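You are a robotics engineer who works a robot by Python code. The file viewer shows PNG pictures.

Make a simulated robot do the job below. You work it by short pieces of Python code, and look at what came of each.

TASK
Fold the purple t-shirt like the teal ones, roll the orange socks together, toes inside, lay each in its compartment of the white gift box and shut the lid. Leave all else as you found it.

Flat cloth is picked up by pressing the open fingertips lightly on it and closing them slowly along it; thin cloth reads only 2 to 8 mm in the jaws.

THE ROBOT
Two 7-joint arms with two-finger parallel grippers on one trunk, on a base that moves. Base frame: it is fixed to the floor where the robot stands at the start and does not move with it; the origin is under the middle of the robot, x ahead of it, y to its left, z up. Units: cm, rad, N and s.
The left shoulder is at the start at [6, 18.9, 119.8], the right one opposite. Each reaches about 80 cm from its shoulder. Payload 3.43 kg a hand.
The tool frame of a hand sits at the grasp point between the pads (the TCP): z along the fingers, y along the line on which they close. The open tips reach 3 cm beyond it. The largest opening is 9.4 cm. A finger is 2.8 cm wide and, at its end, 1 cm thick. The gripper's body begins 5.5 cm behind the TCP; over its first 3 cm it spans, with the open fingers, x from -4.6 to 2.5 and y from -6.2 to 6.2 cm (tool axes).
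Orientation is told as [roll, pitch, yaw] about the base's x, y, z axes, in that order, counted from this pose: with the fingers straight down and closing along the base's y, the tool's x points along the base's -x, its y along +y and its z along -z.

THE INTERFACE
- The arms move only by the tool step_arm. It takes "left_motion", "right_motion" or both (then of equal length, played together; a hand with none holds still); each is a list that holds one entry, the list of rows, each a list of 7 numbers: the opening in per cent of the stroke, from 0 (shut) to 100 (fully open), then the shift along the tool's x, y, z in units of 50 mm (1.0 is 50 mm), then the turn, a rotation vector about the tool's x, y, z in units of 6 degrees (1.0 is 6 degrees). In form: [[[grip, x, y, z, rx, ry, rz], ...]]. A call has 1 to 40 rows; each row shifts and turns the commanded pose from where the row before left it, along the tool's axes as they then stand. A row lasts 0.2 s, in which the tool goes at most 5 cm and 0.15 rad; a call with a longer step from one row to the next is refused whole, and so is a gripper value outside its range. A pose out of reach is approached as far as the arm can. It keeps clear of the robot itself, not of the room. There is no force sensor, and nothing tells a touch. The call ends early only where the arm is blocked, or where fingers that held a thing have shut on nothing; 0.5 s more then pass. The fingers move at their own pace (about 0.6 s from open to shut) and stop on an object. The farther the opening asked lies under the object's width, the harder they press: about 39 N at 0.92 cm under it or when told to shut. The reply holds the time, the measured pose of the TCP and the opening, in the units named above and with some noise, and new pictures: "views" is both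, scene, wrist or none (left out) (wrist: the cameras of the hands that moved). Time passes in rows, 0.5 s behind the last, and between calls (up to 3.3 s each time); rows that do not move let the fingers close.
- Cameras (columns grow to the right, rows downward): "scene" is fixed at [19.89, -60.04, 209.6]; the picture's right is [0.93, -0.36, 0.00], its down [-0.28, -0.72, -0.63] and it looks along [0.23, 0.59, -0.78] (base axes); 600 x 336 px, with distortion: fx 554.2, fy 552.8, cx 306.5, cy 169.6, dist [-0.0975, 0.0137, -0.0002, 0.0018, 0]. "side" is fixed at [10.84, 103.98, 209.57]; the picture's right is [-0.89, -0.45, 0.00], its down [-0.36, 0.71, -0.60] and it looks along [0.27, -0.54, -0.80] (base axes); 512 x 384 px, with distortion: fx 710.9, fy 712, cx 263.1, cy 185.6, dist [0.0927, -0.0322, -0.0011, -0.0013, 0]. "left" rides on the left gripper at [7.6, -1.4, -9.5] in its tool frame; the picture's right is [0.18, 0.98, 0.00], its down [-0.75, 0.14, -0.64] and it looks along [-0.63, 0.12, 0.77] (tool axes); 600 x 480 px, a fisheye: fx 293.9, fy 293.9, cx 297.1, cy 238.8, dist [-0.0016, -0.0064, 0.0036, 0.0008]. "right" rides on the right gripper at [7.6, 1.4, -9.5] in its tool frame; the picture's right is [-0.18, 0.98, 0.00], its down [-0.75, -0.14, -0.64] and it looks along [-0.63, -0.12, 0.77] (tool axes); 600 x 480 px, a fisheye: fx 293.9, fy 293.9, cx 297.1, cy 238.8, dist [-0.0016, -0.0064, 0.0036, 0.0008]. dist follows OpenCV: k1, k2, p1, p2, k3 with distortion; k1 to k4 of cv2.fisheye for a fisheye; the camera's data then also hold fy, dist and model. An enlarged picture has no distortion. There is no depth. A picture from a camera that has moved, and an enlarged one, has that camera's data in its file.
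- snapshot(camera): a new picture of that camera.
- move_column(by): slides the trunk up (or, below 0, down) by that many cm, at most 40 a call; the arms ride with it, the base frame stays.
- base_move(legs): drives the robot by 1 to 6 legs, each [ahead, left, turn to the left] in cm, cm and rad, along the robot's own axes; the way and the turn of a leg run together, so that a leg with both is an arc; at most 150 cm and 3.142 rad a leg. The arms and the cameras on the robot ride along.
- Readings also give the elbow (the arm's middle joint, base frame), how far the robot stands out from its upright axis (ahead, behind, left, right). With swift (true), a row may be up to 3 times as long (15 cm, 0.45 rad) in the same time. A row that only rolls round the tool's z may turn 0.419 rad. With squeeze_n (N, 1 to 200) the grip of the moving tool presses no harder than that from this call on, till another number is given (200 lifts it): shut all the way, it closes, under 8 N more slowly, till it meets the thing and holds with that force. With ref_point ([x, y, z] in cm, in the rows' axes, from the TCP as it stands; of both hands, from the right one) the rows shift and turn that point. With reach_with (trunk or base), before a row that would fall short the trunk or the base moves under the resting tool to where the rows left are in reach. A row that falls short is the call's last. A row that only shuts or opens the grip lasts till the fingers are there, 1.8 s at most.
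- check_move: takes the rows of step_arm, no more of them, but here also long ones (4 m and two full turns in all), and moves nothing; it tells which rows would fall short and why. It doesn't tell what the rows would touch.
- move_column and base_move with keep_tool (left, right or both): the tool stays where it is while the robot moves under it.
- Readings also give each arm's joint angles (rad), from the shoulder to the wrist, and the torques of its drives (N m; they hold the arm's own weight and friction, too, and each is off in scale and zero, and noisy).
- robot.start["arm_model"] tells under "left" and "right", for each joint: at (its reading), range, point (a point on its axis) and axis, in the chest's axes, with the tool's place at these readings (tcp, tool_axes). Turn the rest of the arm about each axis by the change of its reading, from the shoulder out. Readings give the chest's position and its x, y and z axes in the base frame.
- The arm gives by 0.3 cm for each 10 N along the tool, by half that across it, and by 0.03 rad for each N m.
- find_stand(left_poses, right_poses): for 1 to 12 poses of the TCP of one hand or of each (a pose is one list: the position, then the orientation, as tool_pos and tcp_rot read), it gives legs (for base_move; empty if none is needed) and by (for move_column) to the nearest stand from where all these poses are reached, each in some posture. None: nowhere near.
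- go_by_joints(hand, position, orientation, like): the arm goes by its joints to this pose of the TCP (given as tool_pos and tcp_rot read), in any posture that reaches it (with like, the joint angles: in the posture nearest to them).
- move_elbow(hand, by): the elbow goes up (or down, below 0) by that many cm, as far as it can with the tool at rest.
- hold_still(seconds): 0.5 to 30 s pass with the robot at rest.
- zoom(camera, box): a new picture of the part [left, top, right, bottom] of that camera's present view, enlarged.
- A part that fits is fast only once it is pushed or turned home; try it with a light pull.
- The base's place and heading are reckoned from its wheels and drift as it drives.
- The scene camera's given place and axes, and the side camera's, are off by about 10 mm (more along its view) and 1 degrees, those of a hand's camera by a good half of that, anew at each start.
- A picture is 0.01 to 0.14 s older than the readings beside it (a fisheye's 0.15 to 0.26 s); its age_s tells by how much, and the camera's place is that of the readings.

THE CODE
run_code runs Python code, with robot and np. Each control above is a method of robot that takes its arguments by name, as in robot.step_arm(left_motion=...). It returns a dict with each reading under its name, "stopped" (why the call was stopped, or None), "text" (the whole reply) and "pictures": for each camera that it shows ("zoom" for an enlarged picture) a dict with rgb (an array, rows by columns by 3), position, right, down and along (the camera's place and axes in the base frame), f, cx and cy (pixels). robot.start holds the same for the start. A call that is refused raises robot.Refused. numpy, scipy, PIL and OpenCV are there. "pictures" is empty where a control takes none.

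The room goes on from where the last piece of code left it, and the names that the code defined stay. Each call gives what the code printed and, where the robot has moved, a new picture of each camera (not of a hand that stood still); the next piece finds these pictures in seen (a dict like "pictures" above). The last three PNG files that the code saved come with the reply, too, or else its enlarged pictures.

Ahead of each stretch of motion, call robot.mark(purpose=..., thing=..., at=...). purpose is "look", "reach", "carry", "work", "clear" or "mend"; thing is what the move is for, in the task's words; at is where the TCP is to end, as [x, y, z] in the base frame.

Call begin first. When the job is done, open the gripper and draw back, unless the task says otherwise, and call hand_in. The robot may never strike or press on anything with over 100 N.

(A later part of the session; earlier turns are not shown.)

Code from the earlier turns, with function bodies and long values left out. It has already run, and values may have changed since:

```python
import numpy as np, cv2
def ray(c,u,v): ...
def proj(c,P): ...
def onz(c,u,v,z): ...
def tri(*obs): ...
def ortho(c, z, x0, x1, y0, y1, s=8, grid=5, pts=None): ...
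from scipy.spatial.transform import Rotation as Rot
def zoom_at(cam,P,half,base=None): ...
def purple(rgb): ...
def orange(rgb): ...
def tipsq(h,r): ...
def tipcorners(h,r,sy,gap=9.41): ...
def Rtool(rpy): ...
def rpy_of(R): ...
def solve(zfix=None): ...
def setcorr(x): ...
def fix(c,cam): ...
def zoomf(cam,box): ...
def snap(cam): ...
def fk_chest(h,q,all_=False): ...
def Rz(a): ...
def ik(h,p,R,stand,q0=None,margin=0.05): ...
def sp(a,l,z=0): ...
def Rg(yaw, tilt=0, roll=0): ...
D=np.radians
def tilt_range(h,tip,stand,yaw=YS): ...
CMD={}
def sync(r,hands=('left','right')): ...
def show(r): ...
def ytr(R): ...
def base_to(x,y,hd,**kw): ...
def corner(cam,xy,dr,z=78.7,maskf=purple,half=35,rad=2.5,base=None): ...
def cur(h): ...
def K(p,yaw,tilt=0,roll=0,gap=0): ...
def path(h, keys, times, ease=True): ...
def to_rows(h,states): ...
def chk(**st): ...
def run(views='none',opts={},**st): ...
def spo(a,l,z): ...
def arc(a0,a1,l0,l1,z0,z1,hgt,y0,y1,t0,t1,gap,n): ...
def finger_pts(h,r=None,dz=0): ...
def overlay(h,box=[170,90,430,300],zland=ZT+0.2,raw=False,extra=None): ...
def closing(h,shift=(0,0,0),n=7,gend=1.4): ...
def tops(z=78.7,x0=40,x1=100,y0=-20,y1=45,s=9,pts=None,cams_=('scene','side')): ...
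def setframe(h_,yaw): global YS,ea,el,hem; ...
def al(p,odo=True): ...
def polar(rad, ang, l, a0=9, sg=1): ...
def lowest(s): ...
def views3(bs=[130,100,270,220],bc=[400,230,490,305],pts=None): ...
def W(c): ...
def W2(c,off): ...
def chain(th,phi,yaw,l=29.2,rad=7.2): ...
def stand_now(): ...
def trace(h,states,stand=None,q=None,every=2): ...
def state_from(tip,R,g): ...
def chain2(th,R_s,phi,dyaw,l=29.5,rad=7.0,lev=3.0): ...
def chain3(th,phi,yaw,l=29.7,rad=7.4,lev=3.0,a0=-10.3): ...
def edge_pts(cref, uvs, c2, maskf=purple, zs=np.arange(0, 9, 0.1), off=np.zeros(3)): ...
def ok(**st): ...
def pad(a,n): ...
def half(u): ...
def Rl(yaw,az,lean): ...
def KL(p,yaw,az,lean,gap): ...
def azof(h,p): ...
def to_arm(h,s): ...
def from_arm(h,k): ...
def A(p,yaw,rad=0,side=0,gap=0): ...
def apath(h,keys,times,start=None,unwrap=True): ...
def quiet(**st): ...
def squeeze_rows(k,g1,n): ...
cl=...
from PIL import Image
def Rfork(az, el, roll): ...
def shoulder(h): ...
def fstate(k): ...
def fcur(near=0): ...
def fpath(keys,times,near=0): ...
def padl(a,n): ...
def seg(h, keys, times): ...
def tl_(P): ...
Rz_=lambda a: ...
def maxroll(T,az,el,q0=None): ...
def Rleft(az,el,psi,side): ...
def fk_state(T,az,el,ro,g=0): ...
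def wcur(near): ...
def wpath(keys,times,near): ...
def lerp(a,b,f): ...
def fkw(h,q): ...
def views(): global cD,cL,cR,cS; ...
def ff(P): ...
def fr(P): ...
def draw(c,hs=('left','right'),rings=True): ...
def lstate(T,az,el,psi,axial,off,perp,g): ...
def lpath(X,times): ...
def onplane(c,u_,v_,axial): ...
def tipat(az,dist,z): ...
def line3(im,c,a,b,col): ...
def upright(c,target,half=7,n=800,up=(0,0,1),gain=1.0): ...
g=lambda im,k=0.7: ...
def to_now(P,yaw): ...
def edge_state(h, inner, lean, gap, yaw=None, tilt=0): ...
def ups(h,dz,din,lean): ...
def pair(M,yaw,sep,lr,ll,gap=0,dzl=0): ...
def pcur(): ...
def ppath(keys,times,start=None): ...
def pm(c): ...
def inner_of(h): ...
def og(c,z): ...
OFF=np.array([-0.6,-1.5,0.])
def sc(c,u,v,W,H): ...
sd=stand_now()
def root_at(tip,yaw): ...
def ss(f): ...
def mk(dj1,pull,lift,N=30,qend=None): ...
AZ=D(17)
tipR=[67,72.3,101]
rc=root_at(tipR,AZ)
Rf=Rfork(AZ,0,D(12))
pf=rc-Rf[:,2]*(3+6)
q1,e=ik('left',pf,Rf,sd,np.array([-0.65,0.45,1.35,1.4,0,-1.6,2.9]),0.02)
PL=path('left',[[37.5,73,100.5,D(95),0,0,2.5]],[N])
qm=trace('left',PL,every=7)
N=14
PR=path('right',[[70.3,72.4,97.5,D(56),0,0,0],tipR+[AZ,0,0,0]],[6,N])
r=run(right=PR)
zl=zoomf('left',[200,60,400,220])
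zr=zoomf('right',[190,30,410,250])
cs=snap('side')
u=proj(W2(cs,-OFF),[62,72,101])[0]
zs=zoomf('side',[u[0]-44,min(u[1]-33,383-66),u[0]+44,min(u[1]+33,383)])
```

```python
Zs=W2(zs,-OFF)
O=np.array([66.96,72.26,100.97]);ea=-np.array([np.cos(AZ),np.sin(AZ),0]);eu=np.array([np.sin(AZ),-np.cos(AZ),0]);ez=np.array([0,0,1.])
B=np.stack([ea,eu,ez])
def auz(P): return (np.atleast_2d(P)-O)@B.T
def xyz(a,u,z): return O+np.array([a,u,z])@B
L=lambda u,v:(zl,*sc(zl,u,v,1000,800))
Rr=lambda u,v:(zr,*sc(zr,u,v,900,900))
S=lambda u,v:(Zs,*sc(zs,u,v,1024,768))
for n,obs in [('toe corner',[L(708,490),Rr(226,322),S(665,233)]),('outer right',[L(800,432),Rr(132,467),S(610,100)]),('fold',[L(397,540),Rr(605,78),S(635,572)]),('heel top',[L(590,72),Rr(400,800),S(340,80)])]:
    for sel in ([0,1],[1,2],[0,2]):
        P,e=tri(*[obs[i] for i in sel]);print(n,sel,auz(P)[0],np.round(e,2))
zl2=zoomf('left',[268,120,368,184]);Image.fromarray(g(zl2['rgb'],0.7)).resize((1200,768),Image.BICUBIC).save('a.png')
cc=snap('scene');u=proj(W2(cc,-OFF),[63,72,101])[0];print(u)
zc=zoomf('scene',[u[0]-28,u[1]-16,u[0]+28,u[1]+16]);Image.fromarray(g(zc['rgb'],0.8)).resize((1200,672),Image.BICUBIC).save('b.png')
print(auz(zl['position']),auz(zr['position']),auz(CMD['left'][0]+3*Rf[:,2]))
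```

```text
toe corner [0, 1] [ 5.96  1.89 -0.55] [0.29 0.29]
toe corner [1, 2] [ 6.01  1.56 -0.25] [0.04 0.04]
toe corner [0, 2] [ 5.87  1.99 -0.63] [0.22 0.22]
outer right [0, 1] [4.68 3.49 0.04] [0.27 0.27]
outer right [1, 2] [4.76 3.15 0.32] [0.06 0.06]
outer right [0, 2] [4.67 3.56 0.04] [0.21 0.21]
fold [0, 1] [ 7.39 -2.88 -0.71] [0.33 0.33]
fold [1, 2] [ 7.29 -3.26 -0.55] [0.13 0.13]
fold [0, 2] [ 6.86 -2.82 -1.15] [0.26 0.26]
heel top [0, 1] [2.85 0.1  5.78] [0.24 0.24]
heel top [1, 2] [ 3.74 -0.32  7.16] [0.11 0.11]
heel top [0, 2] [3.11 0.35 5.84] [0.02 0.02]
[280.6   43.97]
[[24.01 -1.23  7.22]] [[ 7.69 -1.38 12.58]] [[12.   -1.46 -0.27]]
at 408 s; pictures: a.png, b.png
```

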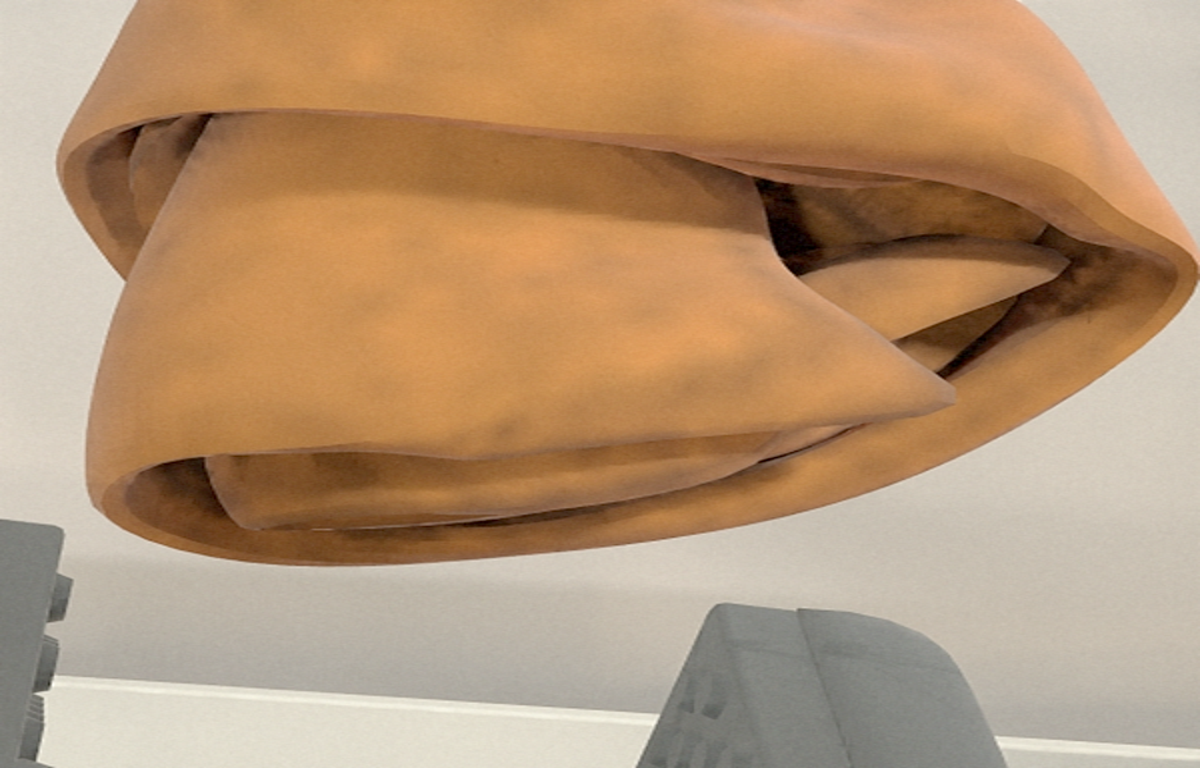

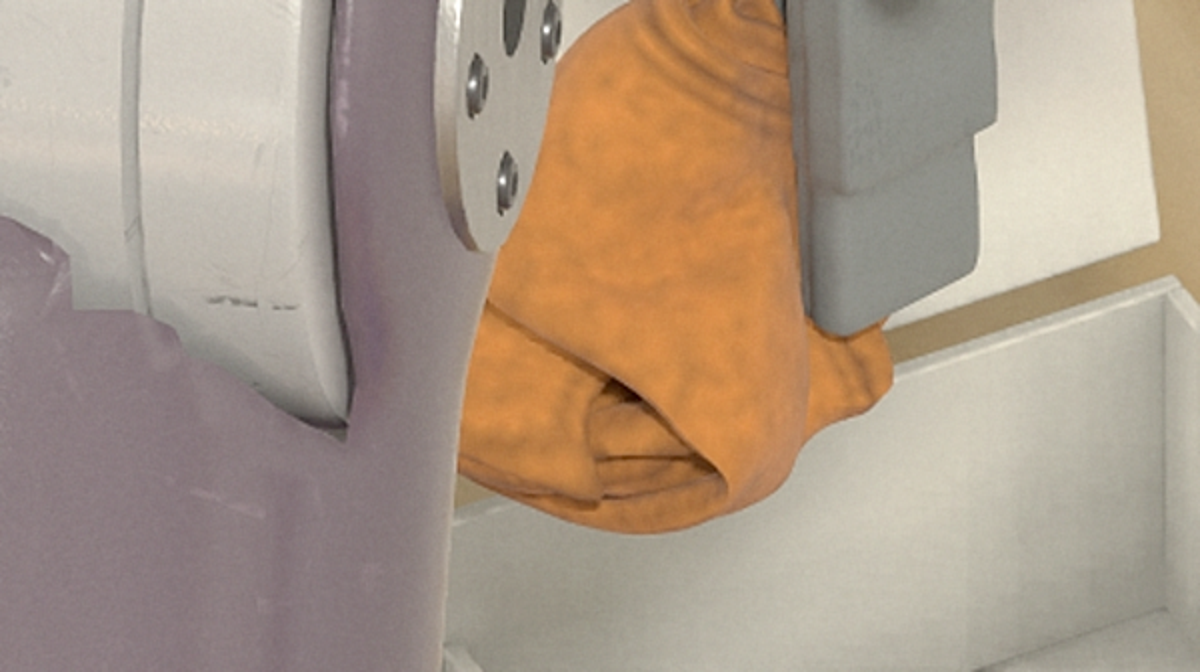

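```python
Zc=W2(zc,-OFF)
L2=lambda u,v:(zl2,*sc(zl2,u,v,1200,768))
C=lambda u,v:(Zc,*sc(zc,u,v,1200,672))
for n,obs in [('A toe',[L2(953,397),C(600,497)]),('B toe',[L2(1068,262),C(712,458)]),('outer right',[L2(1192,268),C(728,497)]),('A toe dent',[L2(775,255),C(590,410)])]:
    P,e=tri(*obs);print(n,auz(P)[0],np.round(e,2))
def LF(a,u,z,roll,gap,el=0,daz=0):
    R=Rfork(AZ+D(daz),D(el),D(roll));return (xyz(a,u,z)-3*R[:,2],R,gap)
PL=seg('left',[LF(10.0,0.8,-0.3,98,1.8)],[12])
print(quiet(left=PL))
robot.mark(purpose='mend',thing='orange socks',at=[float(v) for v in PL[-1][0]])
r=run(left=PL)
cl=snap('left');print(auz(cl['position']))
u=proj(cl,xyz(5,0,0.5))[0];print(u)
zl3=zoomf('left',[u[0]-75,u[1]-60,u[0]+75,u[1]+60]);upright(zl3,xyz(5,0,0.5),4.8,1000,gain=1.3).save('a.png')
```

```text
A toe [ 6.34  1.97 -0.01] [0.34 0.34]
B toe [4.82 2.82 0.54] [0.29 0.29]
outer right [5.07 3.53 0.49] [0.21 0.21]
A toe dent [5.75 1.03 0.9 ] [0.22 0.22]
long
Traceback (most recent call last):
  File "code182", line 11, in <module>
    r=run(left=PL)
  File "code16", line 31, in run
    r=robot.step_arm(views=views,**kw,**opts)
Refused: row 4 steps farther than a row can; nothing moved
at 408 s; pictures: scene, side
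```

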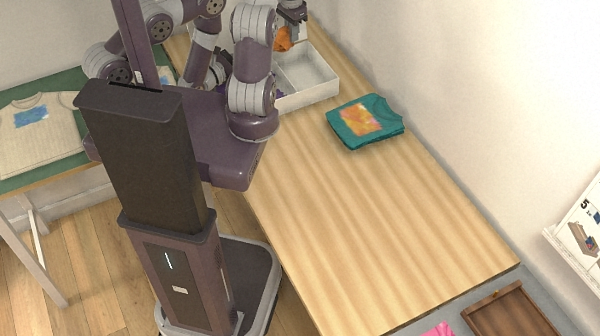

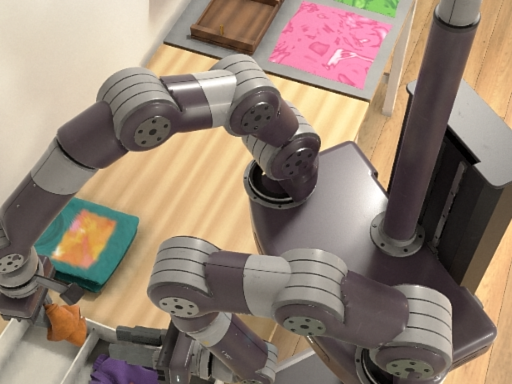

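```python
PL=seg('left',[LF(10.0,0.8,-0.3,98,1.8)],[16])
t=quiet(left=PL);print(t)
if 'every' in t:
    r=run(left=PL)
    cl=snap('left');print(auz(cl['position']))
    u=proj(cl,xyz(5,0,0.5))[0];print(u)
    zl3=zoomf('left',[u[0]-80,u[1]-70,u[0]+80,u[1]+70]);upright(zl3,xyz(5,0,0.5),4.8,1000,gain=1.3).save('a.png')
```

```text
every row is in reach
t 411.1 stopped None base [23.49, 40.22, 0.932]
  left tip [ 57.61  68.57 100.48] ytr [107.09   8.08 -89.73] gap 1.9 err [-0.02 -0.   -0.18] q [-0.72  0.96  0.45  2.06  0.09 -1.9   1.46] tq [ -0.75 -11.64  -5.91  -2.13  -0.01  -1.25   0.08]
  right tip [ 66.97  72.23 100.99] ytr [17.02 -0.    0.  ] gap 0.88 err [-0.03 -0.07 -0.01] q [-0.06  0.48  0.49  1.31 -0.    0.86  0.7 ] tq [  0.49 -11.51 -13.14  -3.82   0.39   0.14   0.05]
[[22.01  8.28 -0.17]]
[277.12 166.25]
at 411 s; pictures: scene, left, side, a.png
```

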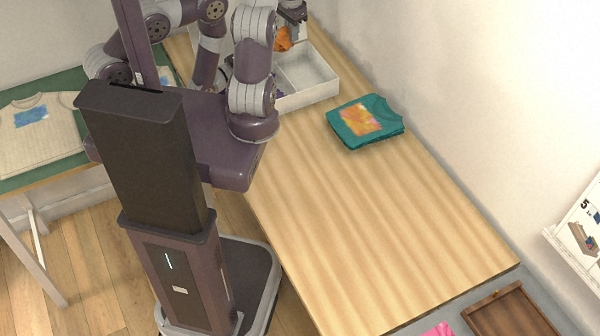

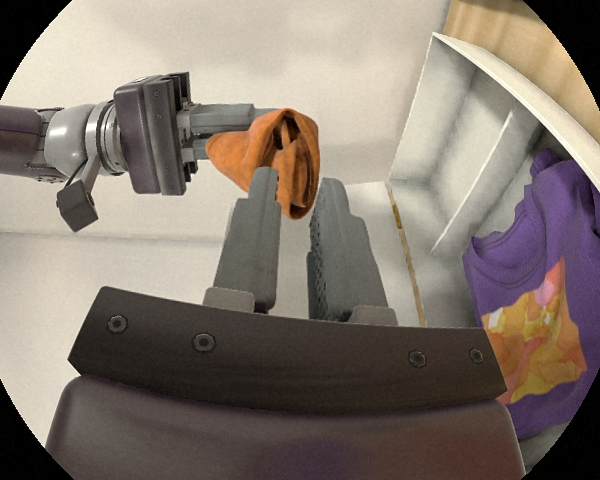

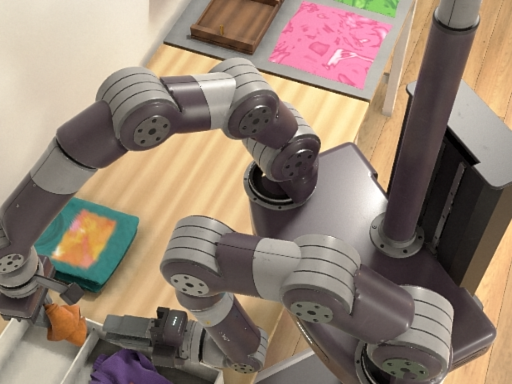

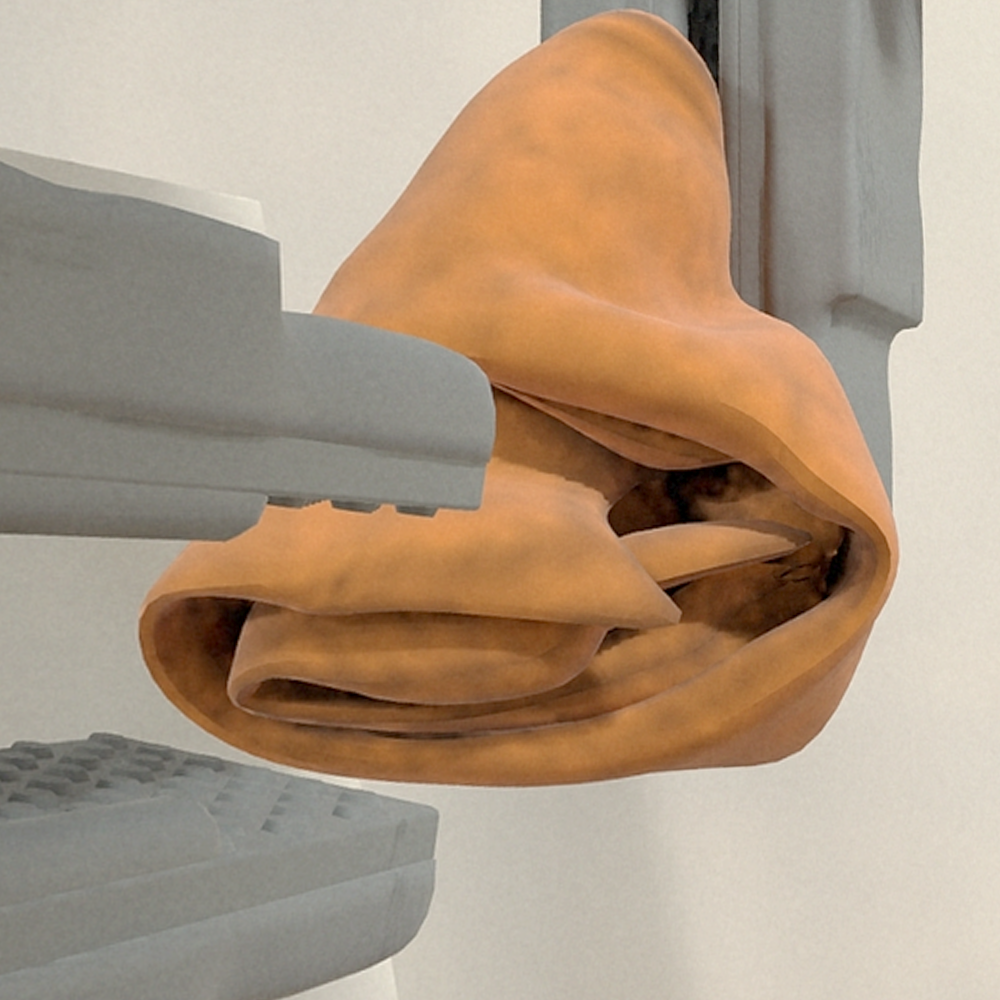

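```python
def upcam(c,target,half,n,up=(0,0,1)):
    o=np.array(c['position']);z=np.array(target)-o;dist=np.linalg.norm(z);z/=dist
    x=np.cross(z,up);x/=np.linalg.norm(x);y=np.cross(z,x)
    f=dist*(n-1)/(2*half)
    return dict(position=o,right=x,down=y,along=z,f=f,fy=f,cx=(n-1)/2,cy=(n-1)/2)
U3=upcam(zl3,xyz(5,0,0.5),4.8,1000)
def match(c1,pts1,c2,poly2):
    poly=np.array(poly2,float);t=np.linspace(0,len(poly)-1,400)
    pp=np.stack([np.interp(t,np.arange(len(poly)),poly[:,k]) for k in (0,1)],1)
    out=[]
    for p in pts1:
        best=min((( *tri((c1,*p),(c2,*q)),) for q in pp),key=lambda v:v[1][0])
        out.append(np.r_[auz(best[0])[0],best[1][0]])
    return np.array(out)
s2=lambda pts:[sc(zl2,u,v,1200,768) for u,v in pts]
for n,a,b in [('A toe',(953,397),(680,615)),('B toe',(1068,262),(810,540)),('outer right',(1192,268),(885,560)),('A dent',(775,255),(608,520)),('B fold',(250,527),(236,700)),('A fold',(105,505),(146,630))]:
    P,e=tri(L2(*a),(U3,*b));print(n,auz(P)[0],np.round(e,2))
print('A toe ply edge');print(match(U3,[(200,592),(300,608),(400,612),(500,615),(600,622)],zl2,s2([(105,490),(150,465),(220,452),(350,445),(450,458),(600,445),(750,432),(900,418),(953,400)])))
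print('B toe ply edge');print(match(U3,[(300,678),(400,698),(480,700),(560,683),(600,640),(700,577),(760,560)],zl2,s2([(255,527),(350,526),(450,518),(600,500),(700,480),(760,460),(850,428),(880,380),(895,343),(960,315),(1060,275)])))
print('A bottom edge');print(match(U3,[(300,742),(400,745),(500,738),(600,715),(700,680),(800,630)],zl2,s2([(105,510),(200,548),(330,558),(500,548),(700,515),(900,455),(1050,385),(1150,320),(1190,275)])))
print('outer top edge');print(match(U3,[(500,385),(580,405),(660,420),(740,440),(810,490),(860,520)],zl2,s2([(200,112),(350,108),(500,122),(680,150),(800,162),(950,172),(1030,185),(1100,230),(1180,255)])))
```

```text
A toe [ 5.94  2.22 -0.54] [0.03 0.03]
B toe [4.61 3.   0.14] [0.06 0.06]
outer right [4.58 3.72 0.01] [0.12 0.12]
A dent [5.02 1.2  0.36] [0.09 0.09]
B fold [ 6.72 -1.83 -1.34] [0.04 0.04]
A fold [ 7.24 -2.55 -0.77] [0.06 0.06]
A toe ply edge
[[ 7.22 -1.92 -0.37  0.  ]
 [ 6.87 -1.08 -0.52  0.  ]
 [ 6.85 -0.07 -0.55  0.  ]
 [ 6.58  0.77 -0.57  0.  ]
 [ 6.23  1.57 -0.63  0.  ]]
B toe ply edge
[[ 7.02 -0.99 -1.13  0.  ]
 [ 6.42 -0.31 -1.33  0.  ]
 [ 6.11  0.35 -1.34  0.  ]
 [ 5.9   1.04 -1.19  0.  ]
 [ 6.12  1.52 -0.79  0.  ]
 [ 5.17  2.1  -0.24  0.  ]
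 [ 4.85  2.56 -0.09  0.  ]]
A bottom edge
[[ 6.45 -1.34 -1.76  0.  ]
 [ 6.29 -0.37 -1.76  0.  ]
 [ 6.    0.49 -1.69  0.  ]
 [ 5.75  1.36 -1.47  0.  ]
 [ 5.47  2.21 -1.16  0.  ]
 [ 5.1   3.01 -0.71  0.  ]]
outer top edge
[[5.34 0.17 1.57 0.  ]
 [5.19 0.93 1.36 0.  ]
 [5.03 1.66 1.21 0.  ]
 [4.72 2.33 1.02 0.  ]
 [3.45 2.61 0.6  0.  ]
 [2.7  2.89 0.32 0.  ]]
at 411 s; pictures: none, as the robot has not moved
```

```python
PL=seg('left',[LF(9.3,0.45,0.3,150,8.6),LF(6.5,0.35,0.6,172,9.2)],[10,16])
t=quiet(left=PL);print(t)
robot.mark(purpose='mend',thing='orange socks',at=[float(v) for v in LF(2.6,0.35,0.6,172,9.2)[0]])
if 'every' in t:
    r=run(left=PL)
    cl=snap('left');print(auz(cl['position']))
    u=proj(cl,xyz(4,0,0.5))[0];print(u)
    zl4=zoomf('left',[u[0]-140,u[1]-120,u[0]+140,u[1]+120]);upright(zl4,xyz(4,0,0.5),7,1000,gain=1.3).save('a.png');U4=upcam(zl4,xyz(4,0,0.5),7,1000)
    zr=zoomf('right',[150,0,450,280]);Image.fromarray(g(zr['rgb'],0.9)).resize((900,840),Image.BICUBIC).save('b.png')
```

```text
every row is in reach
t 414.7 stopped None base [23.49, 40.22, 0.932]
  left tip [ 60.75  70.03 101.35] ytr [105.31  82.16 -88.12] gap 9.18 err [-0.1  -0.01 -0.21] q [-0.7   0.94  0.4   2.    0.07 -1.77  0.15] tq [ -0.94 -13.1   -6.56  -2.33  -0.02  -1.12   0.13]
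  right tip [ 66.97  72.23 100.99] ytr [17.02 -0.    0.  ] gap 0.88 err [-0.03 -0.07 -0.01] q [-0.06  0.48  0.49  1.31 -0.    0.86  0.7 ] tq [  0.59 -11.42 -13.12  -3.79   0.36   0.12   0.04]
[[18.64  2.6  -6.64]]
[297.16 176.05]
at 415 s; pictures: scene, left, side, a.png, b.png
```

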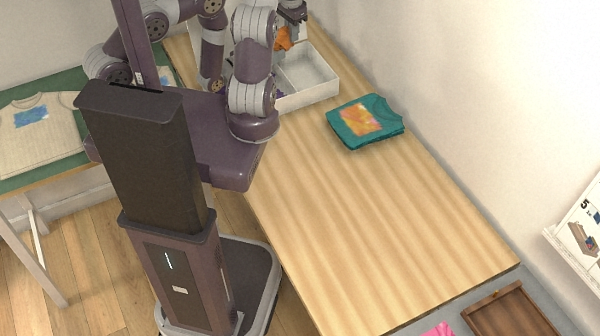

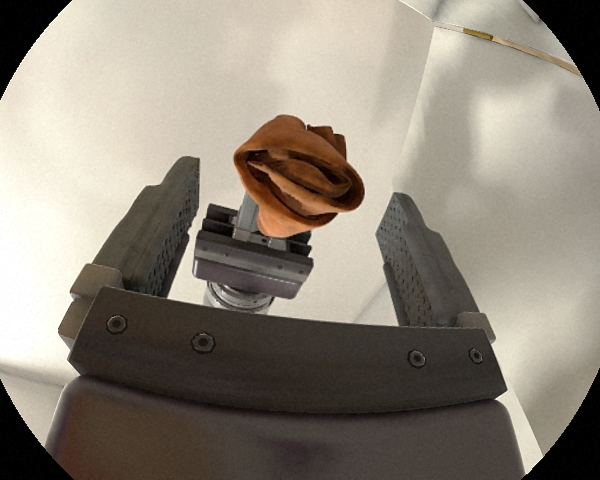

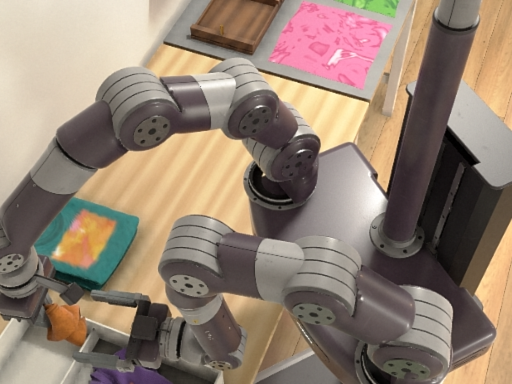

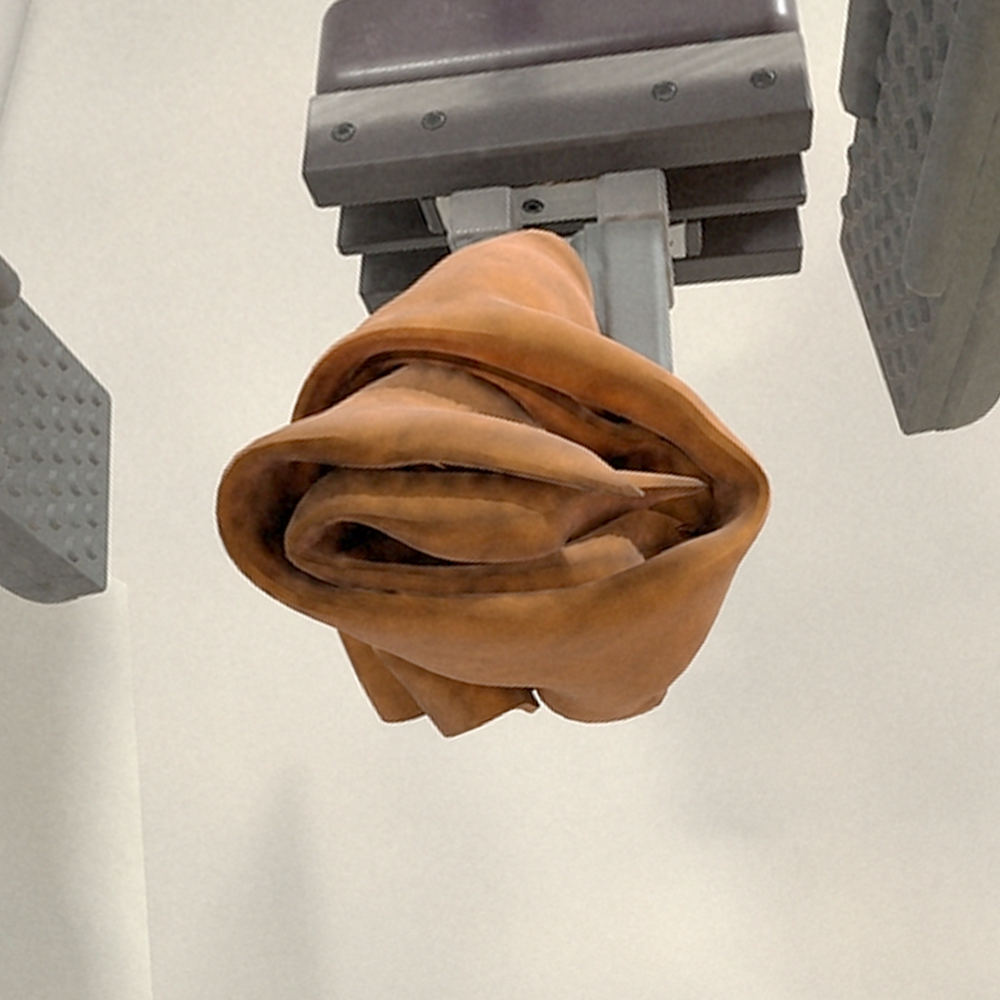

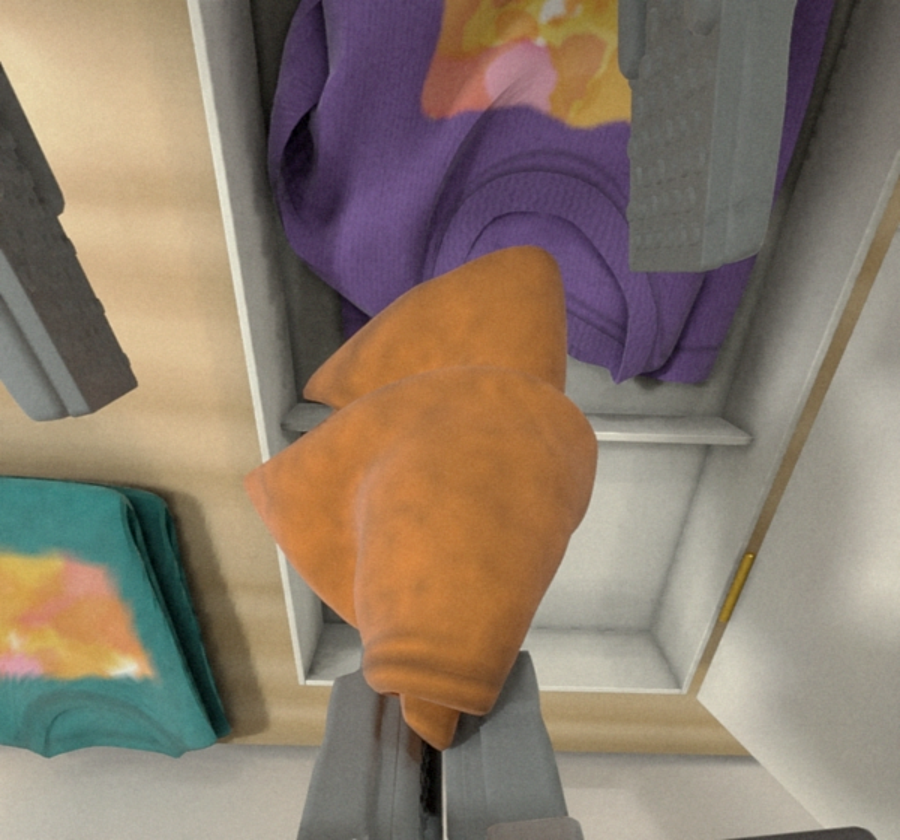

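```python
def lookL(name='a.png',t=(4.5,0.3,0.5),half=6,px=130):
    cl=snap('left');u=proj(cl,xyz(*t))[0]
    z=zoomf('left',[max(0,u[0]-px),max(0,u[1]-px),u[0]+px,min(479,u[1]+px)]);upright(z,xyz(*t),half,1000,gain=1.4).save(name);return upcam(z,xyz(*t),half,1000)
PL=seg('left',[LF(3.4,0.35,0.55,172,8.4),LF(2.7,0.35,0.55,172,6.8),LF(2.7,0.35,0.7,174,4.2)],[5,8,15])
t=quiet(left=PL);print(t)
if 'every' in t:
    r=run(left=PL)
    U5=lookL()
    zr=zoomf('right',[150,0,450,280]);Image.fromarray(g(zr['rgb'],0.9)).resize((900,840),Image.BICUBIC).save('b.png')
```

```text
every row is in reach
t 417.9 stopped None base [23.49, 40.22, 0.932]
  left tip [ 64.35  71.15 101.49] ytr [106.68  83.71 -89.38] gap 4.19 err [-0.12  0.   -0.18] q [-0.69  0.97  0.35  1.9   0.06 -1.65  0.11] tq [ -0.8  -13.77  -7.48  -3.1   -0.09  -1.17   0.1 ]
  right tip [ 66.98  72.23 101.  ] ytr [17.02 -0.    0.  ] gap 0.88 err [-0.02 -0.07  0.  ] q [-0.06  0.48  0.49  1.31 -0.    0.86  0.7 ] tq [  0.47 -11.58 -13.    -3.7    0.39   0.18   0.04]
at 419 s; pictures: scene, left, side, a.png, b.png
```

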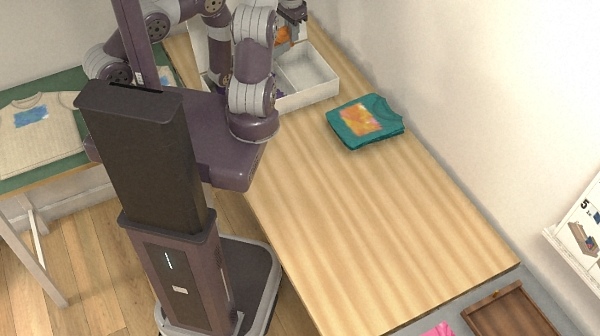

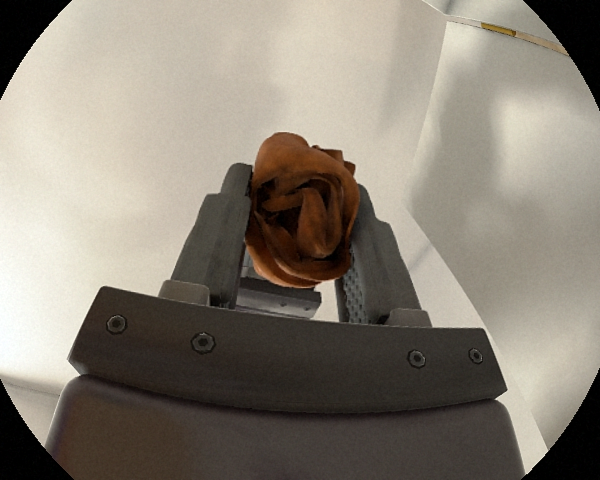

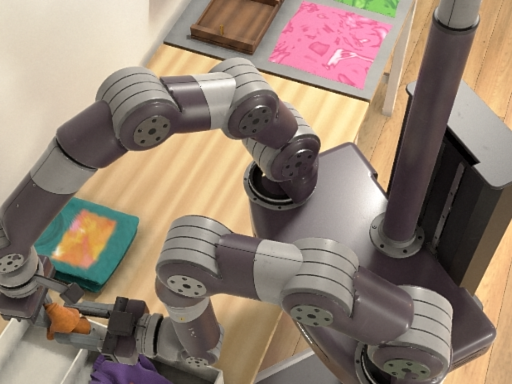

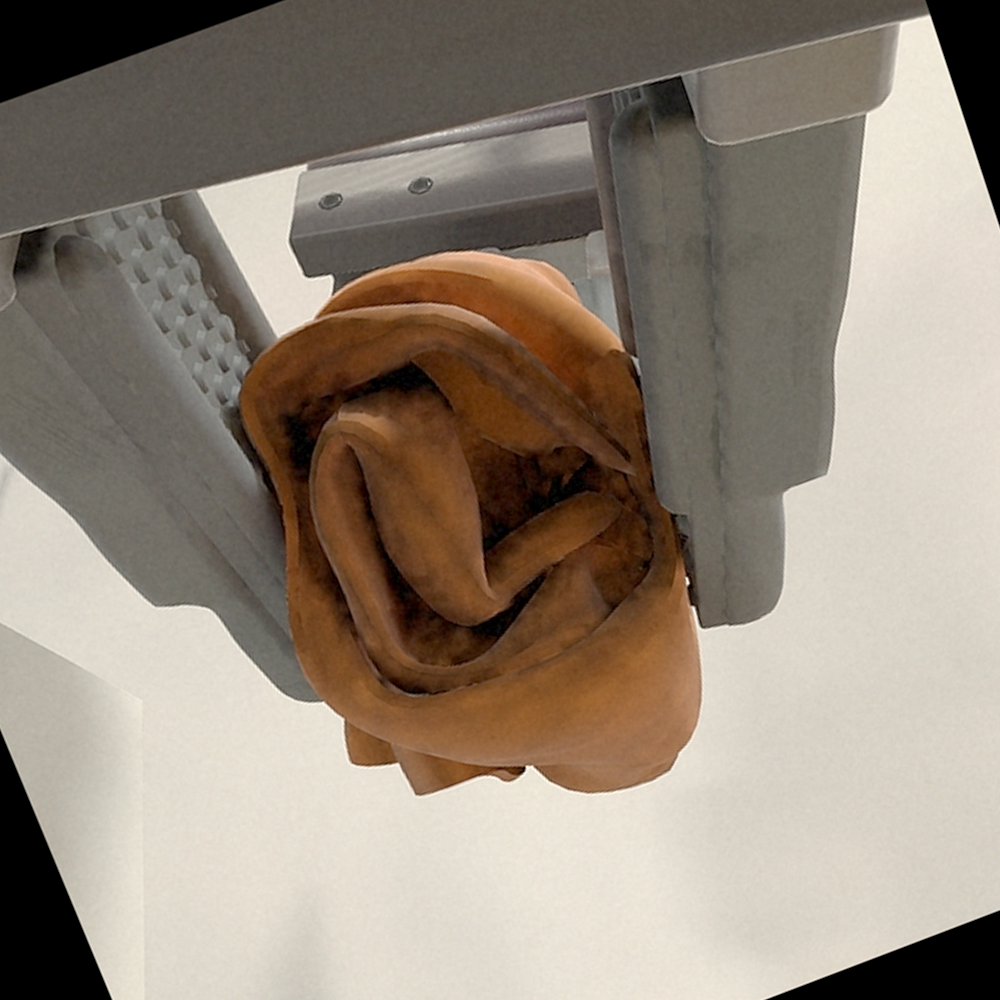

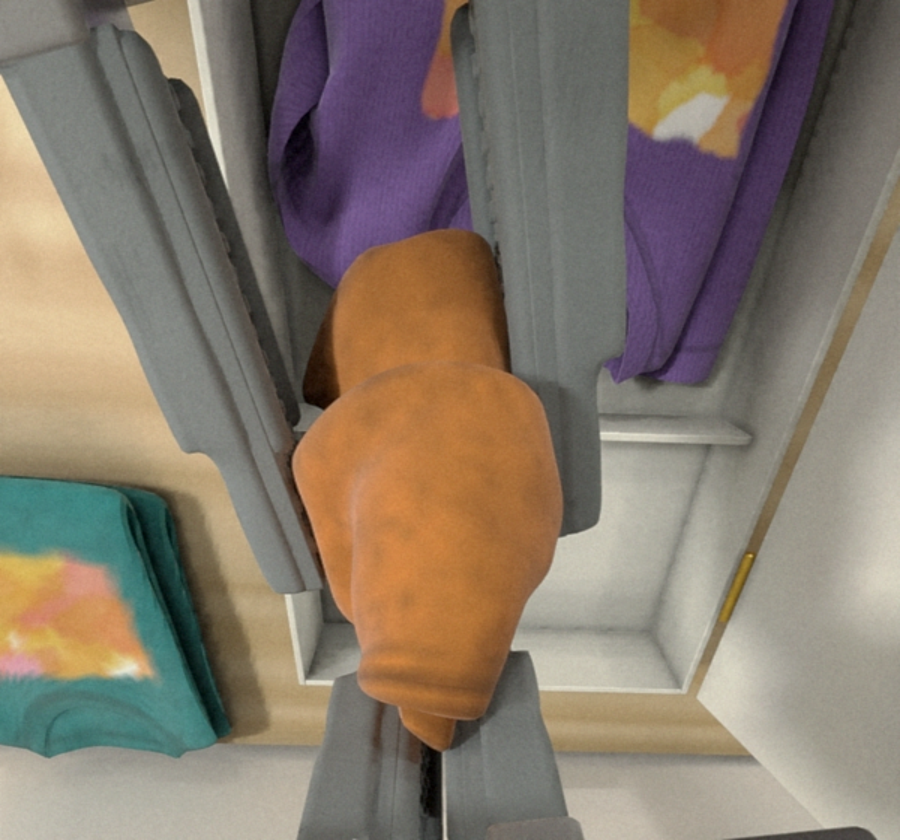

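```python
ims=[]
for k in range(6):
    z=zoomf('left',[250,150,370,285]);ims.append(z['rgb'].astype(float))
z['rgb']=np.mean(ims,0).astype(np.float32)
im=np.array(upright(z,xyz(6,0.3,0.3),2.9,1000,gain=1.0)).astype(float)
z2=dict(z);z2['rgb']=(255*np.clip(z['rgb']/150.,0,1)**0.5).astype(np.uint8)
upright(z2,xyz(6,0.3,0.3),2.9,1000).save('a.png')
cc=snap('scene');u=proj(W2(cc,-OFF),[63,72,101])[0]
zc=zoomf('scene',[u[0]-22,u[1]-22,u[0]+34,u[1]+12]);Image.fromarray(g(zc['rgb'],0.8)).resize((1200,728),Image.BICUBIC).save('b.png')
cs=snap('side');u=proj(W2(cs,-OFF),[63,72,101])[0]
zs=zoomf('side',[u[0]-44,u[1]-40,u[0]+44,u[1]+26]);Image.fromarray(g(zs['rgb'],0.9)).resize((1024,768),Image.BICUBIC).save('c.png')
```

```text
at 419 s; pictures: a.png, b.png, c.png
```

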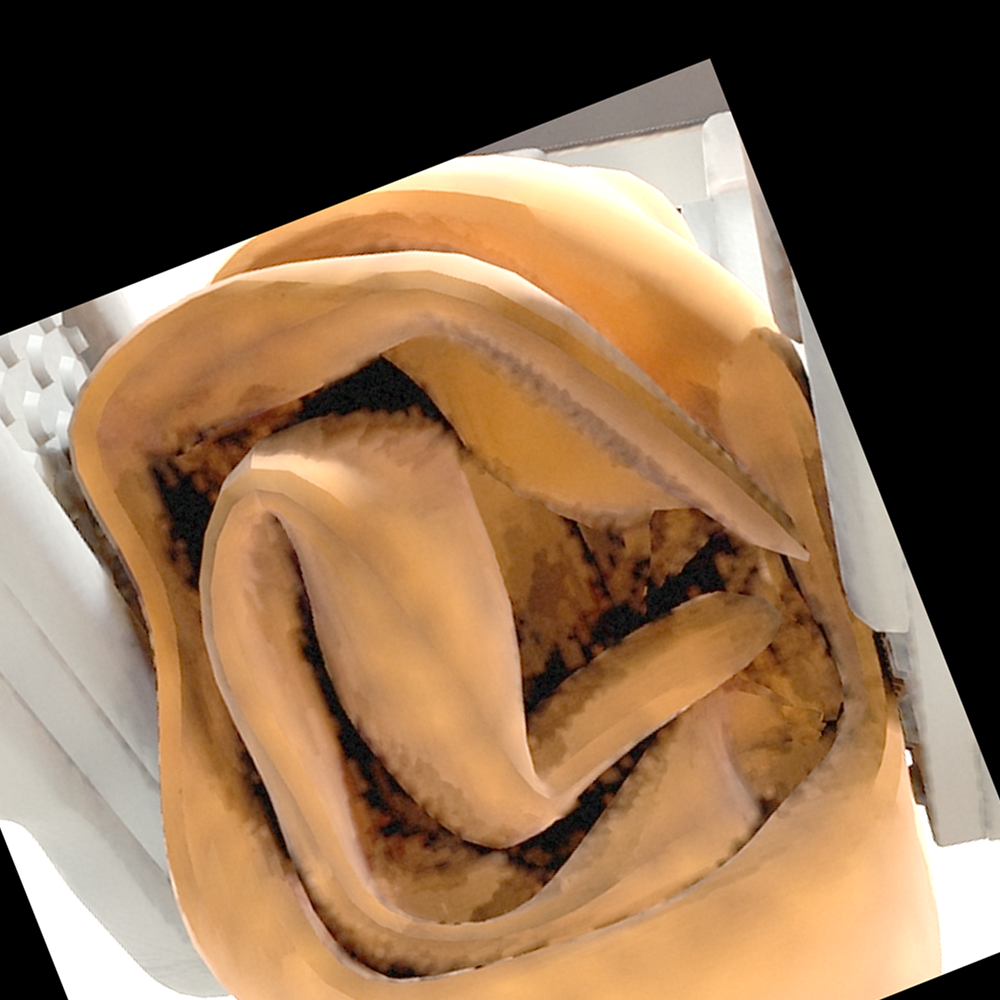

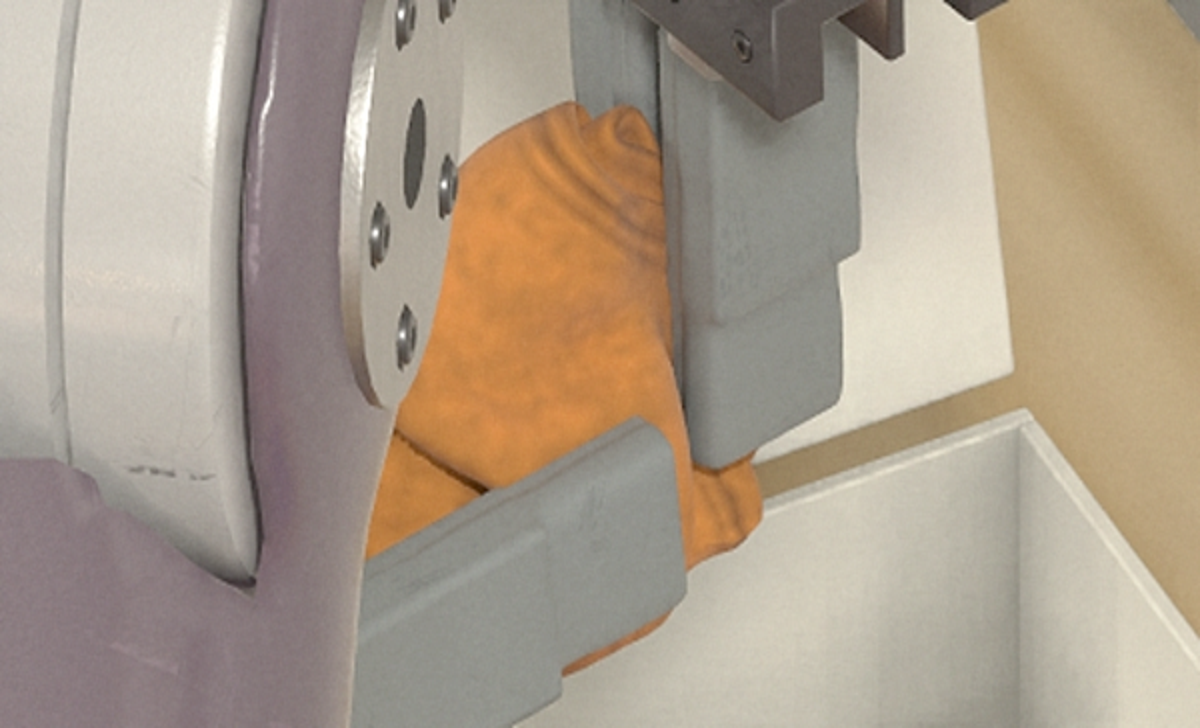

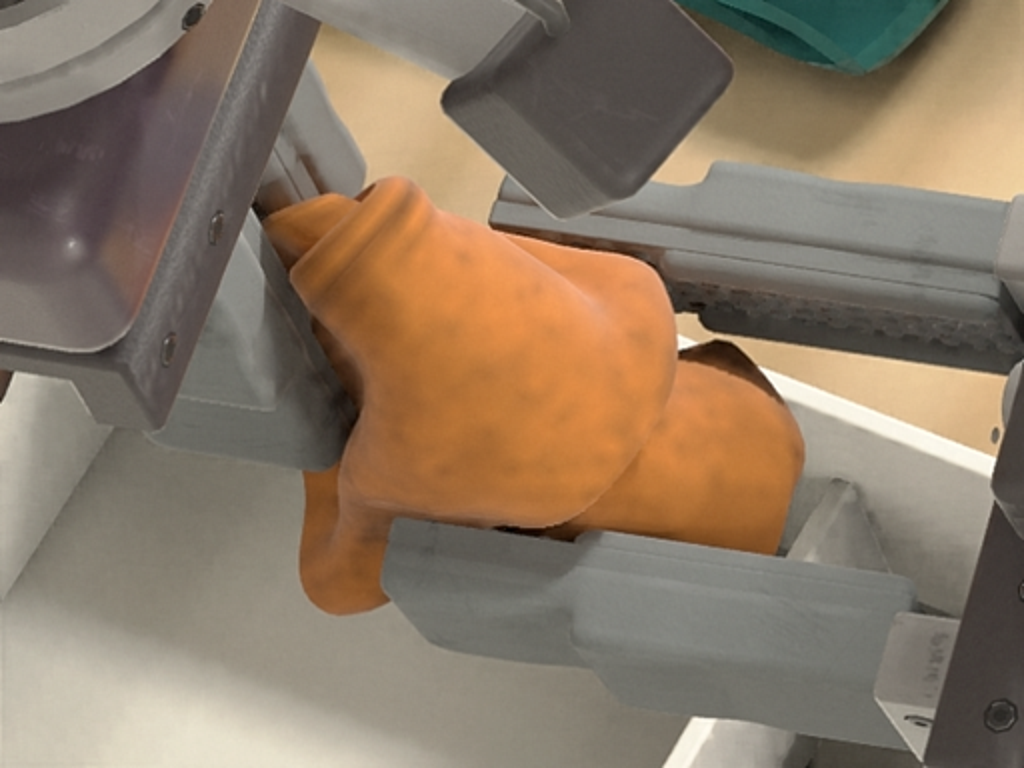

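```python
PL=seg('left',[LF(3.2,0.35,0.45,158,7.0),LF(3.3,0.35,0.35,133,6.2),LF(3.3,0.35,0.3,133,2.8)],[5,10,17])
t=quiet(left=PL);print(t)
if 'every' in t:
    r=run(left=PL)
    U5=lookL(t=(5.5,0.3,0.2),half=4.6,px=120)
    zr=zoomf('right',[150,0,450,280]);Image.fromarray(g(zr['rgb'],0.9)).resize((900,840),Image.BICUBIC).save('b.png')
```

```text
every row is in reach
t 423.3 stopped None base [23.49, 40.22, 0.932]
  left tip [ 63.82  71.   101.15] ytr [107.14  43.32 -89.78] gap 2.77 err [-0.08  0.03 -0.11] q [-0.69  0.96  0.38  1.89  0.06 -1.66  0.82] tq [ -0.67 -12.89  -7.19  -3.09  -0.08  -1.11   0.12]
  right tip [ 66.98  72.23 100.98] ytr [17.02 -0.    0.  ] gap 0.88 err [-0.02 -0.07 -0.02] q [-0.06  0.48  0.49  1.31 -0.    0.86  0.7 ] tq [  0.51 -11.51 -13.26  -3.82   0.33   0.23   0.04]
at 423 s; pictures: scene, left, side, a.png, b.png
```

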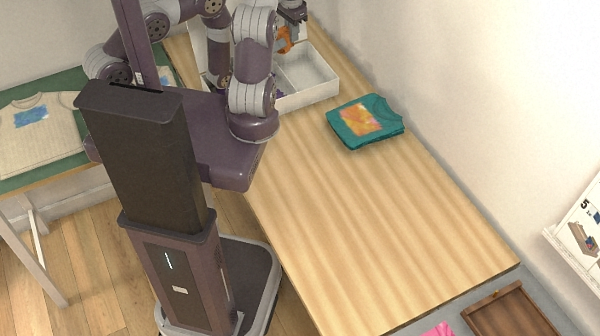

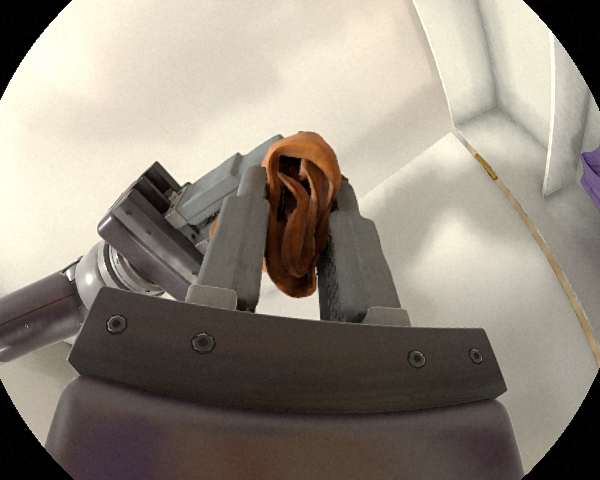

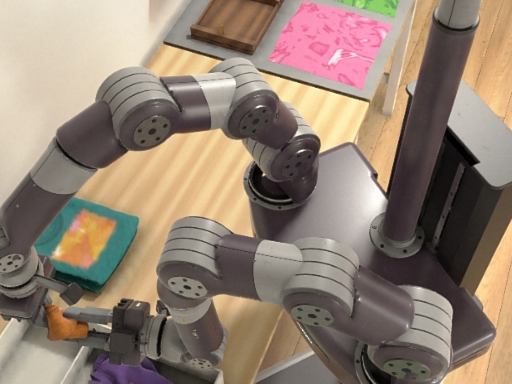

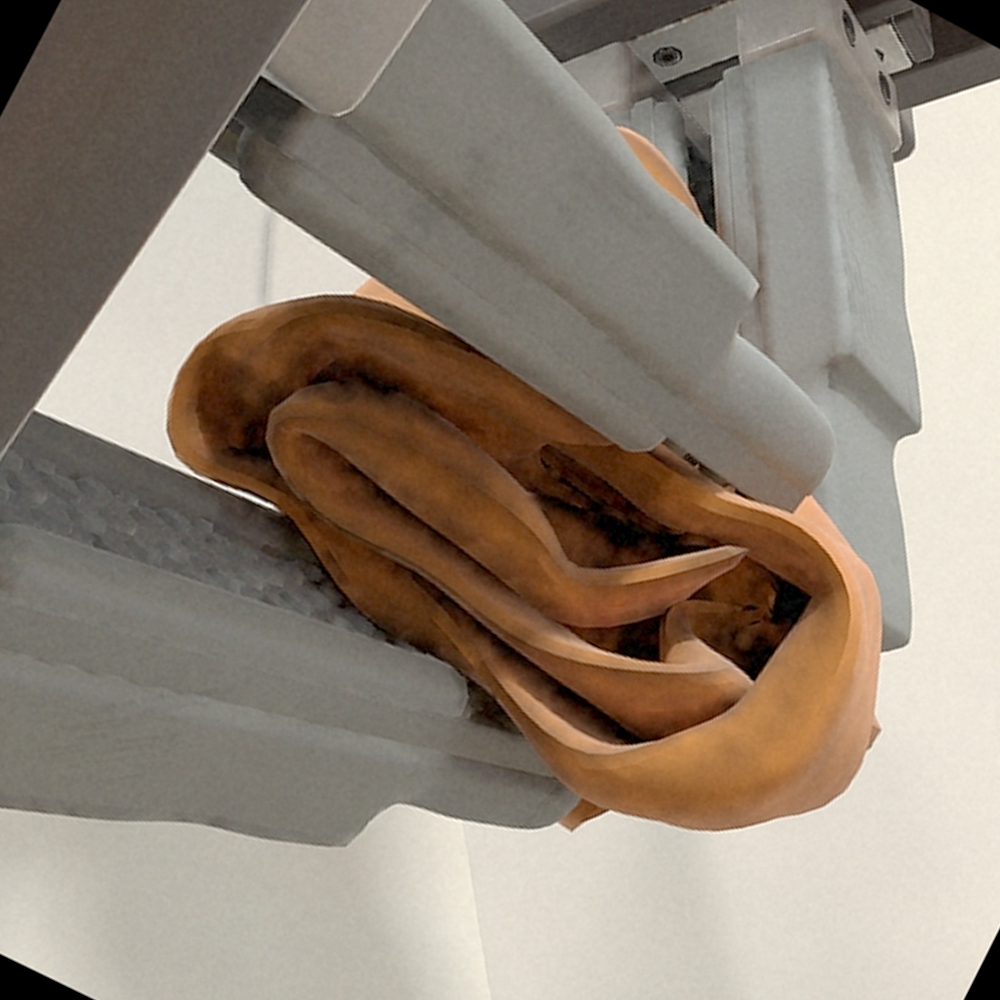

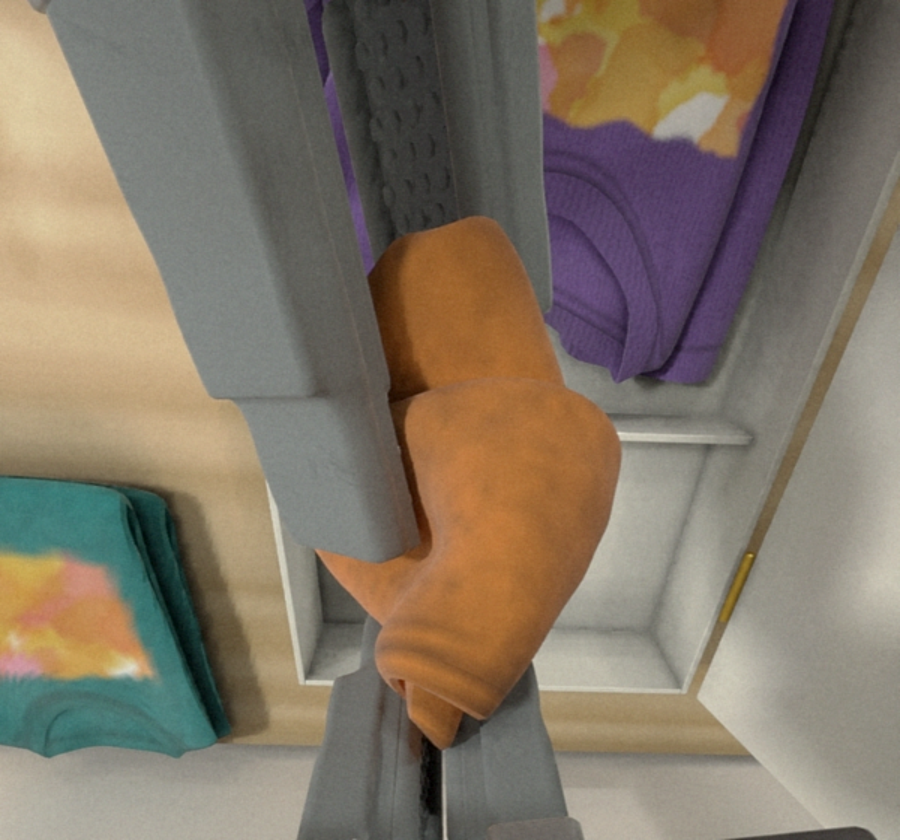

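```python
PL=seg('left',[LF(3.3,0.4,0.25,137,1.6)],[5])
r=run(left=PL)
U5=lookL(t=(5.5,0.3,0.2),half=4.6,px=120)
```

```text
t 424.6 stopped None base [23.49, 40.22, 0.932]
  left tip [ 63.88  70.96 101.03] ytr [106.97  47.21 -89.78] gap 1.52 err [-0.04  0.04 -0.18] q [-0.69  0.97  0.38  1.89  0.06 -1.66  0.75] tq [ -0.02 -12.95  -6.68  -2.66   0.01  -0.74   0.1 ]
  right tip [ 66.99  72.23 100.93] ytr [17.02  0.11  0.  ] gap 0.88 err [-0.02 -0.07 -0.07] q [-0.06  0.48  0.49  1.31 -0.    0.86  0.7 ] tq [  0.88 -12.08 -13.83  -4.     0.27   0.36   0.04]
at 425 s; pictures: scene, left, side, a.png
```

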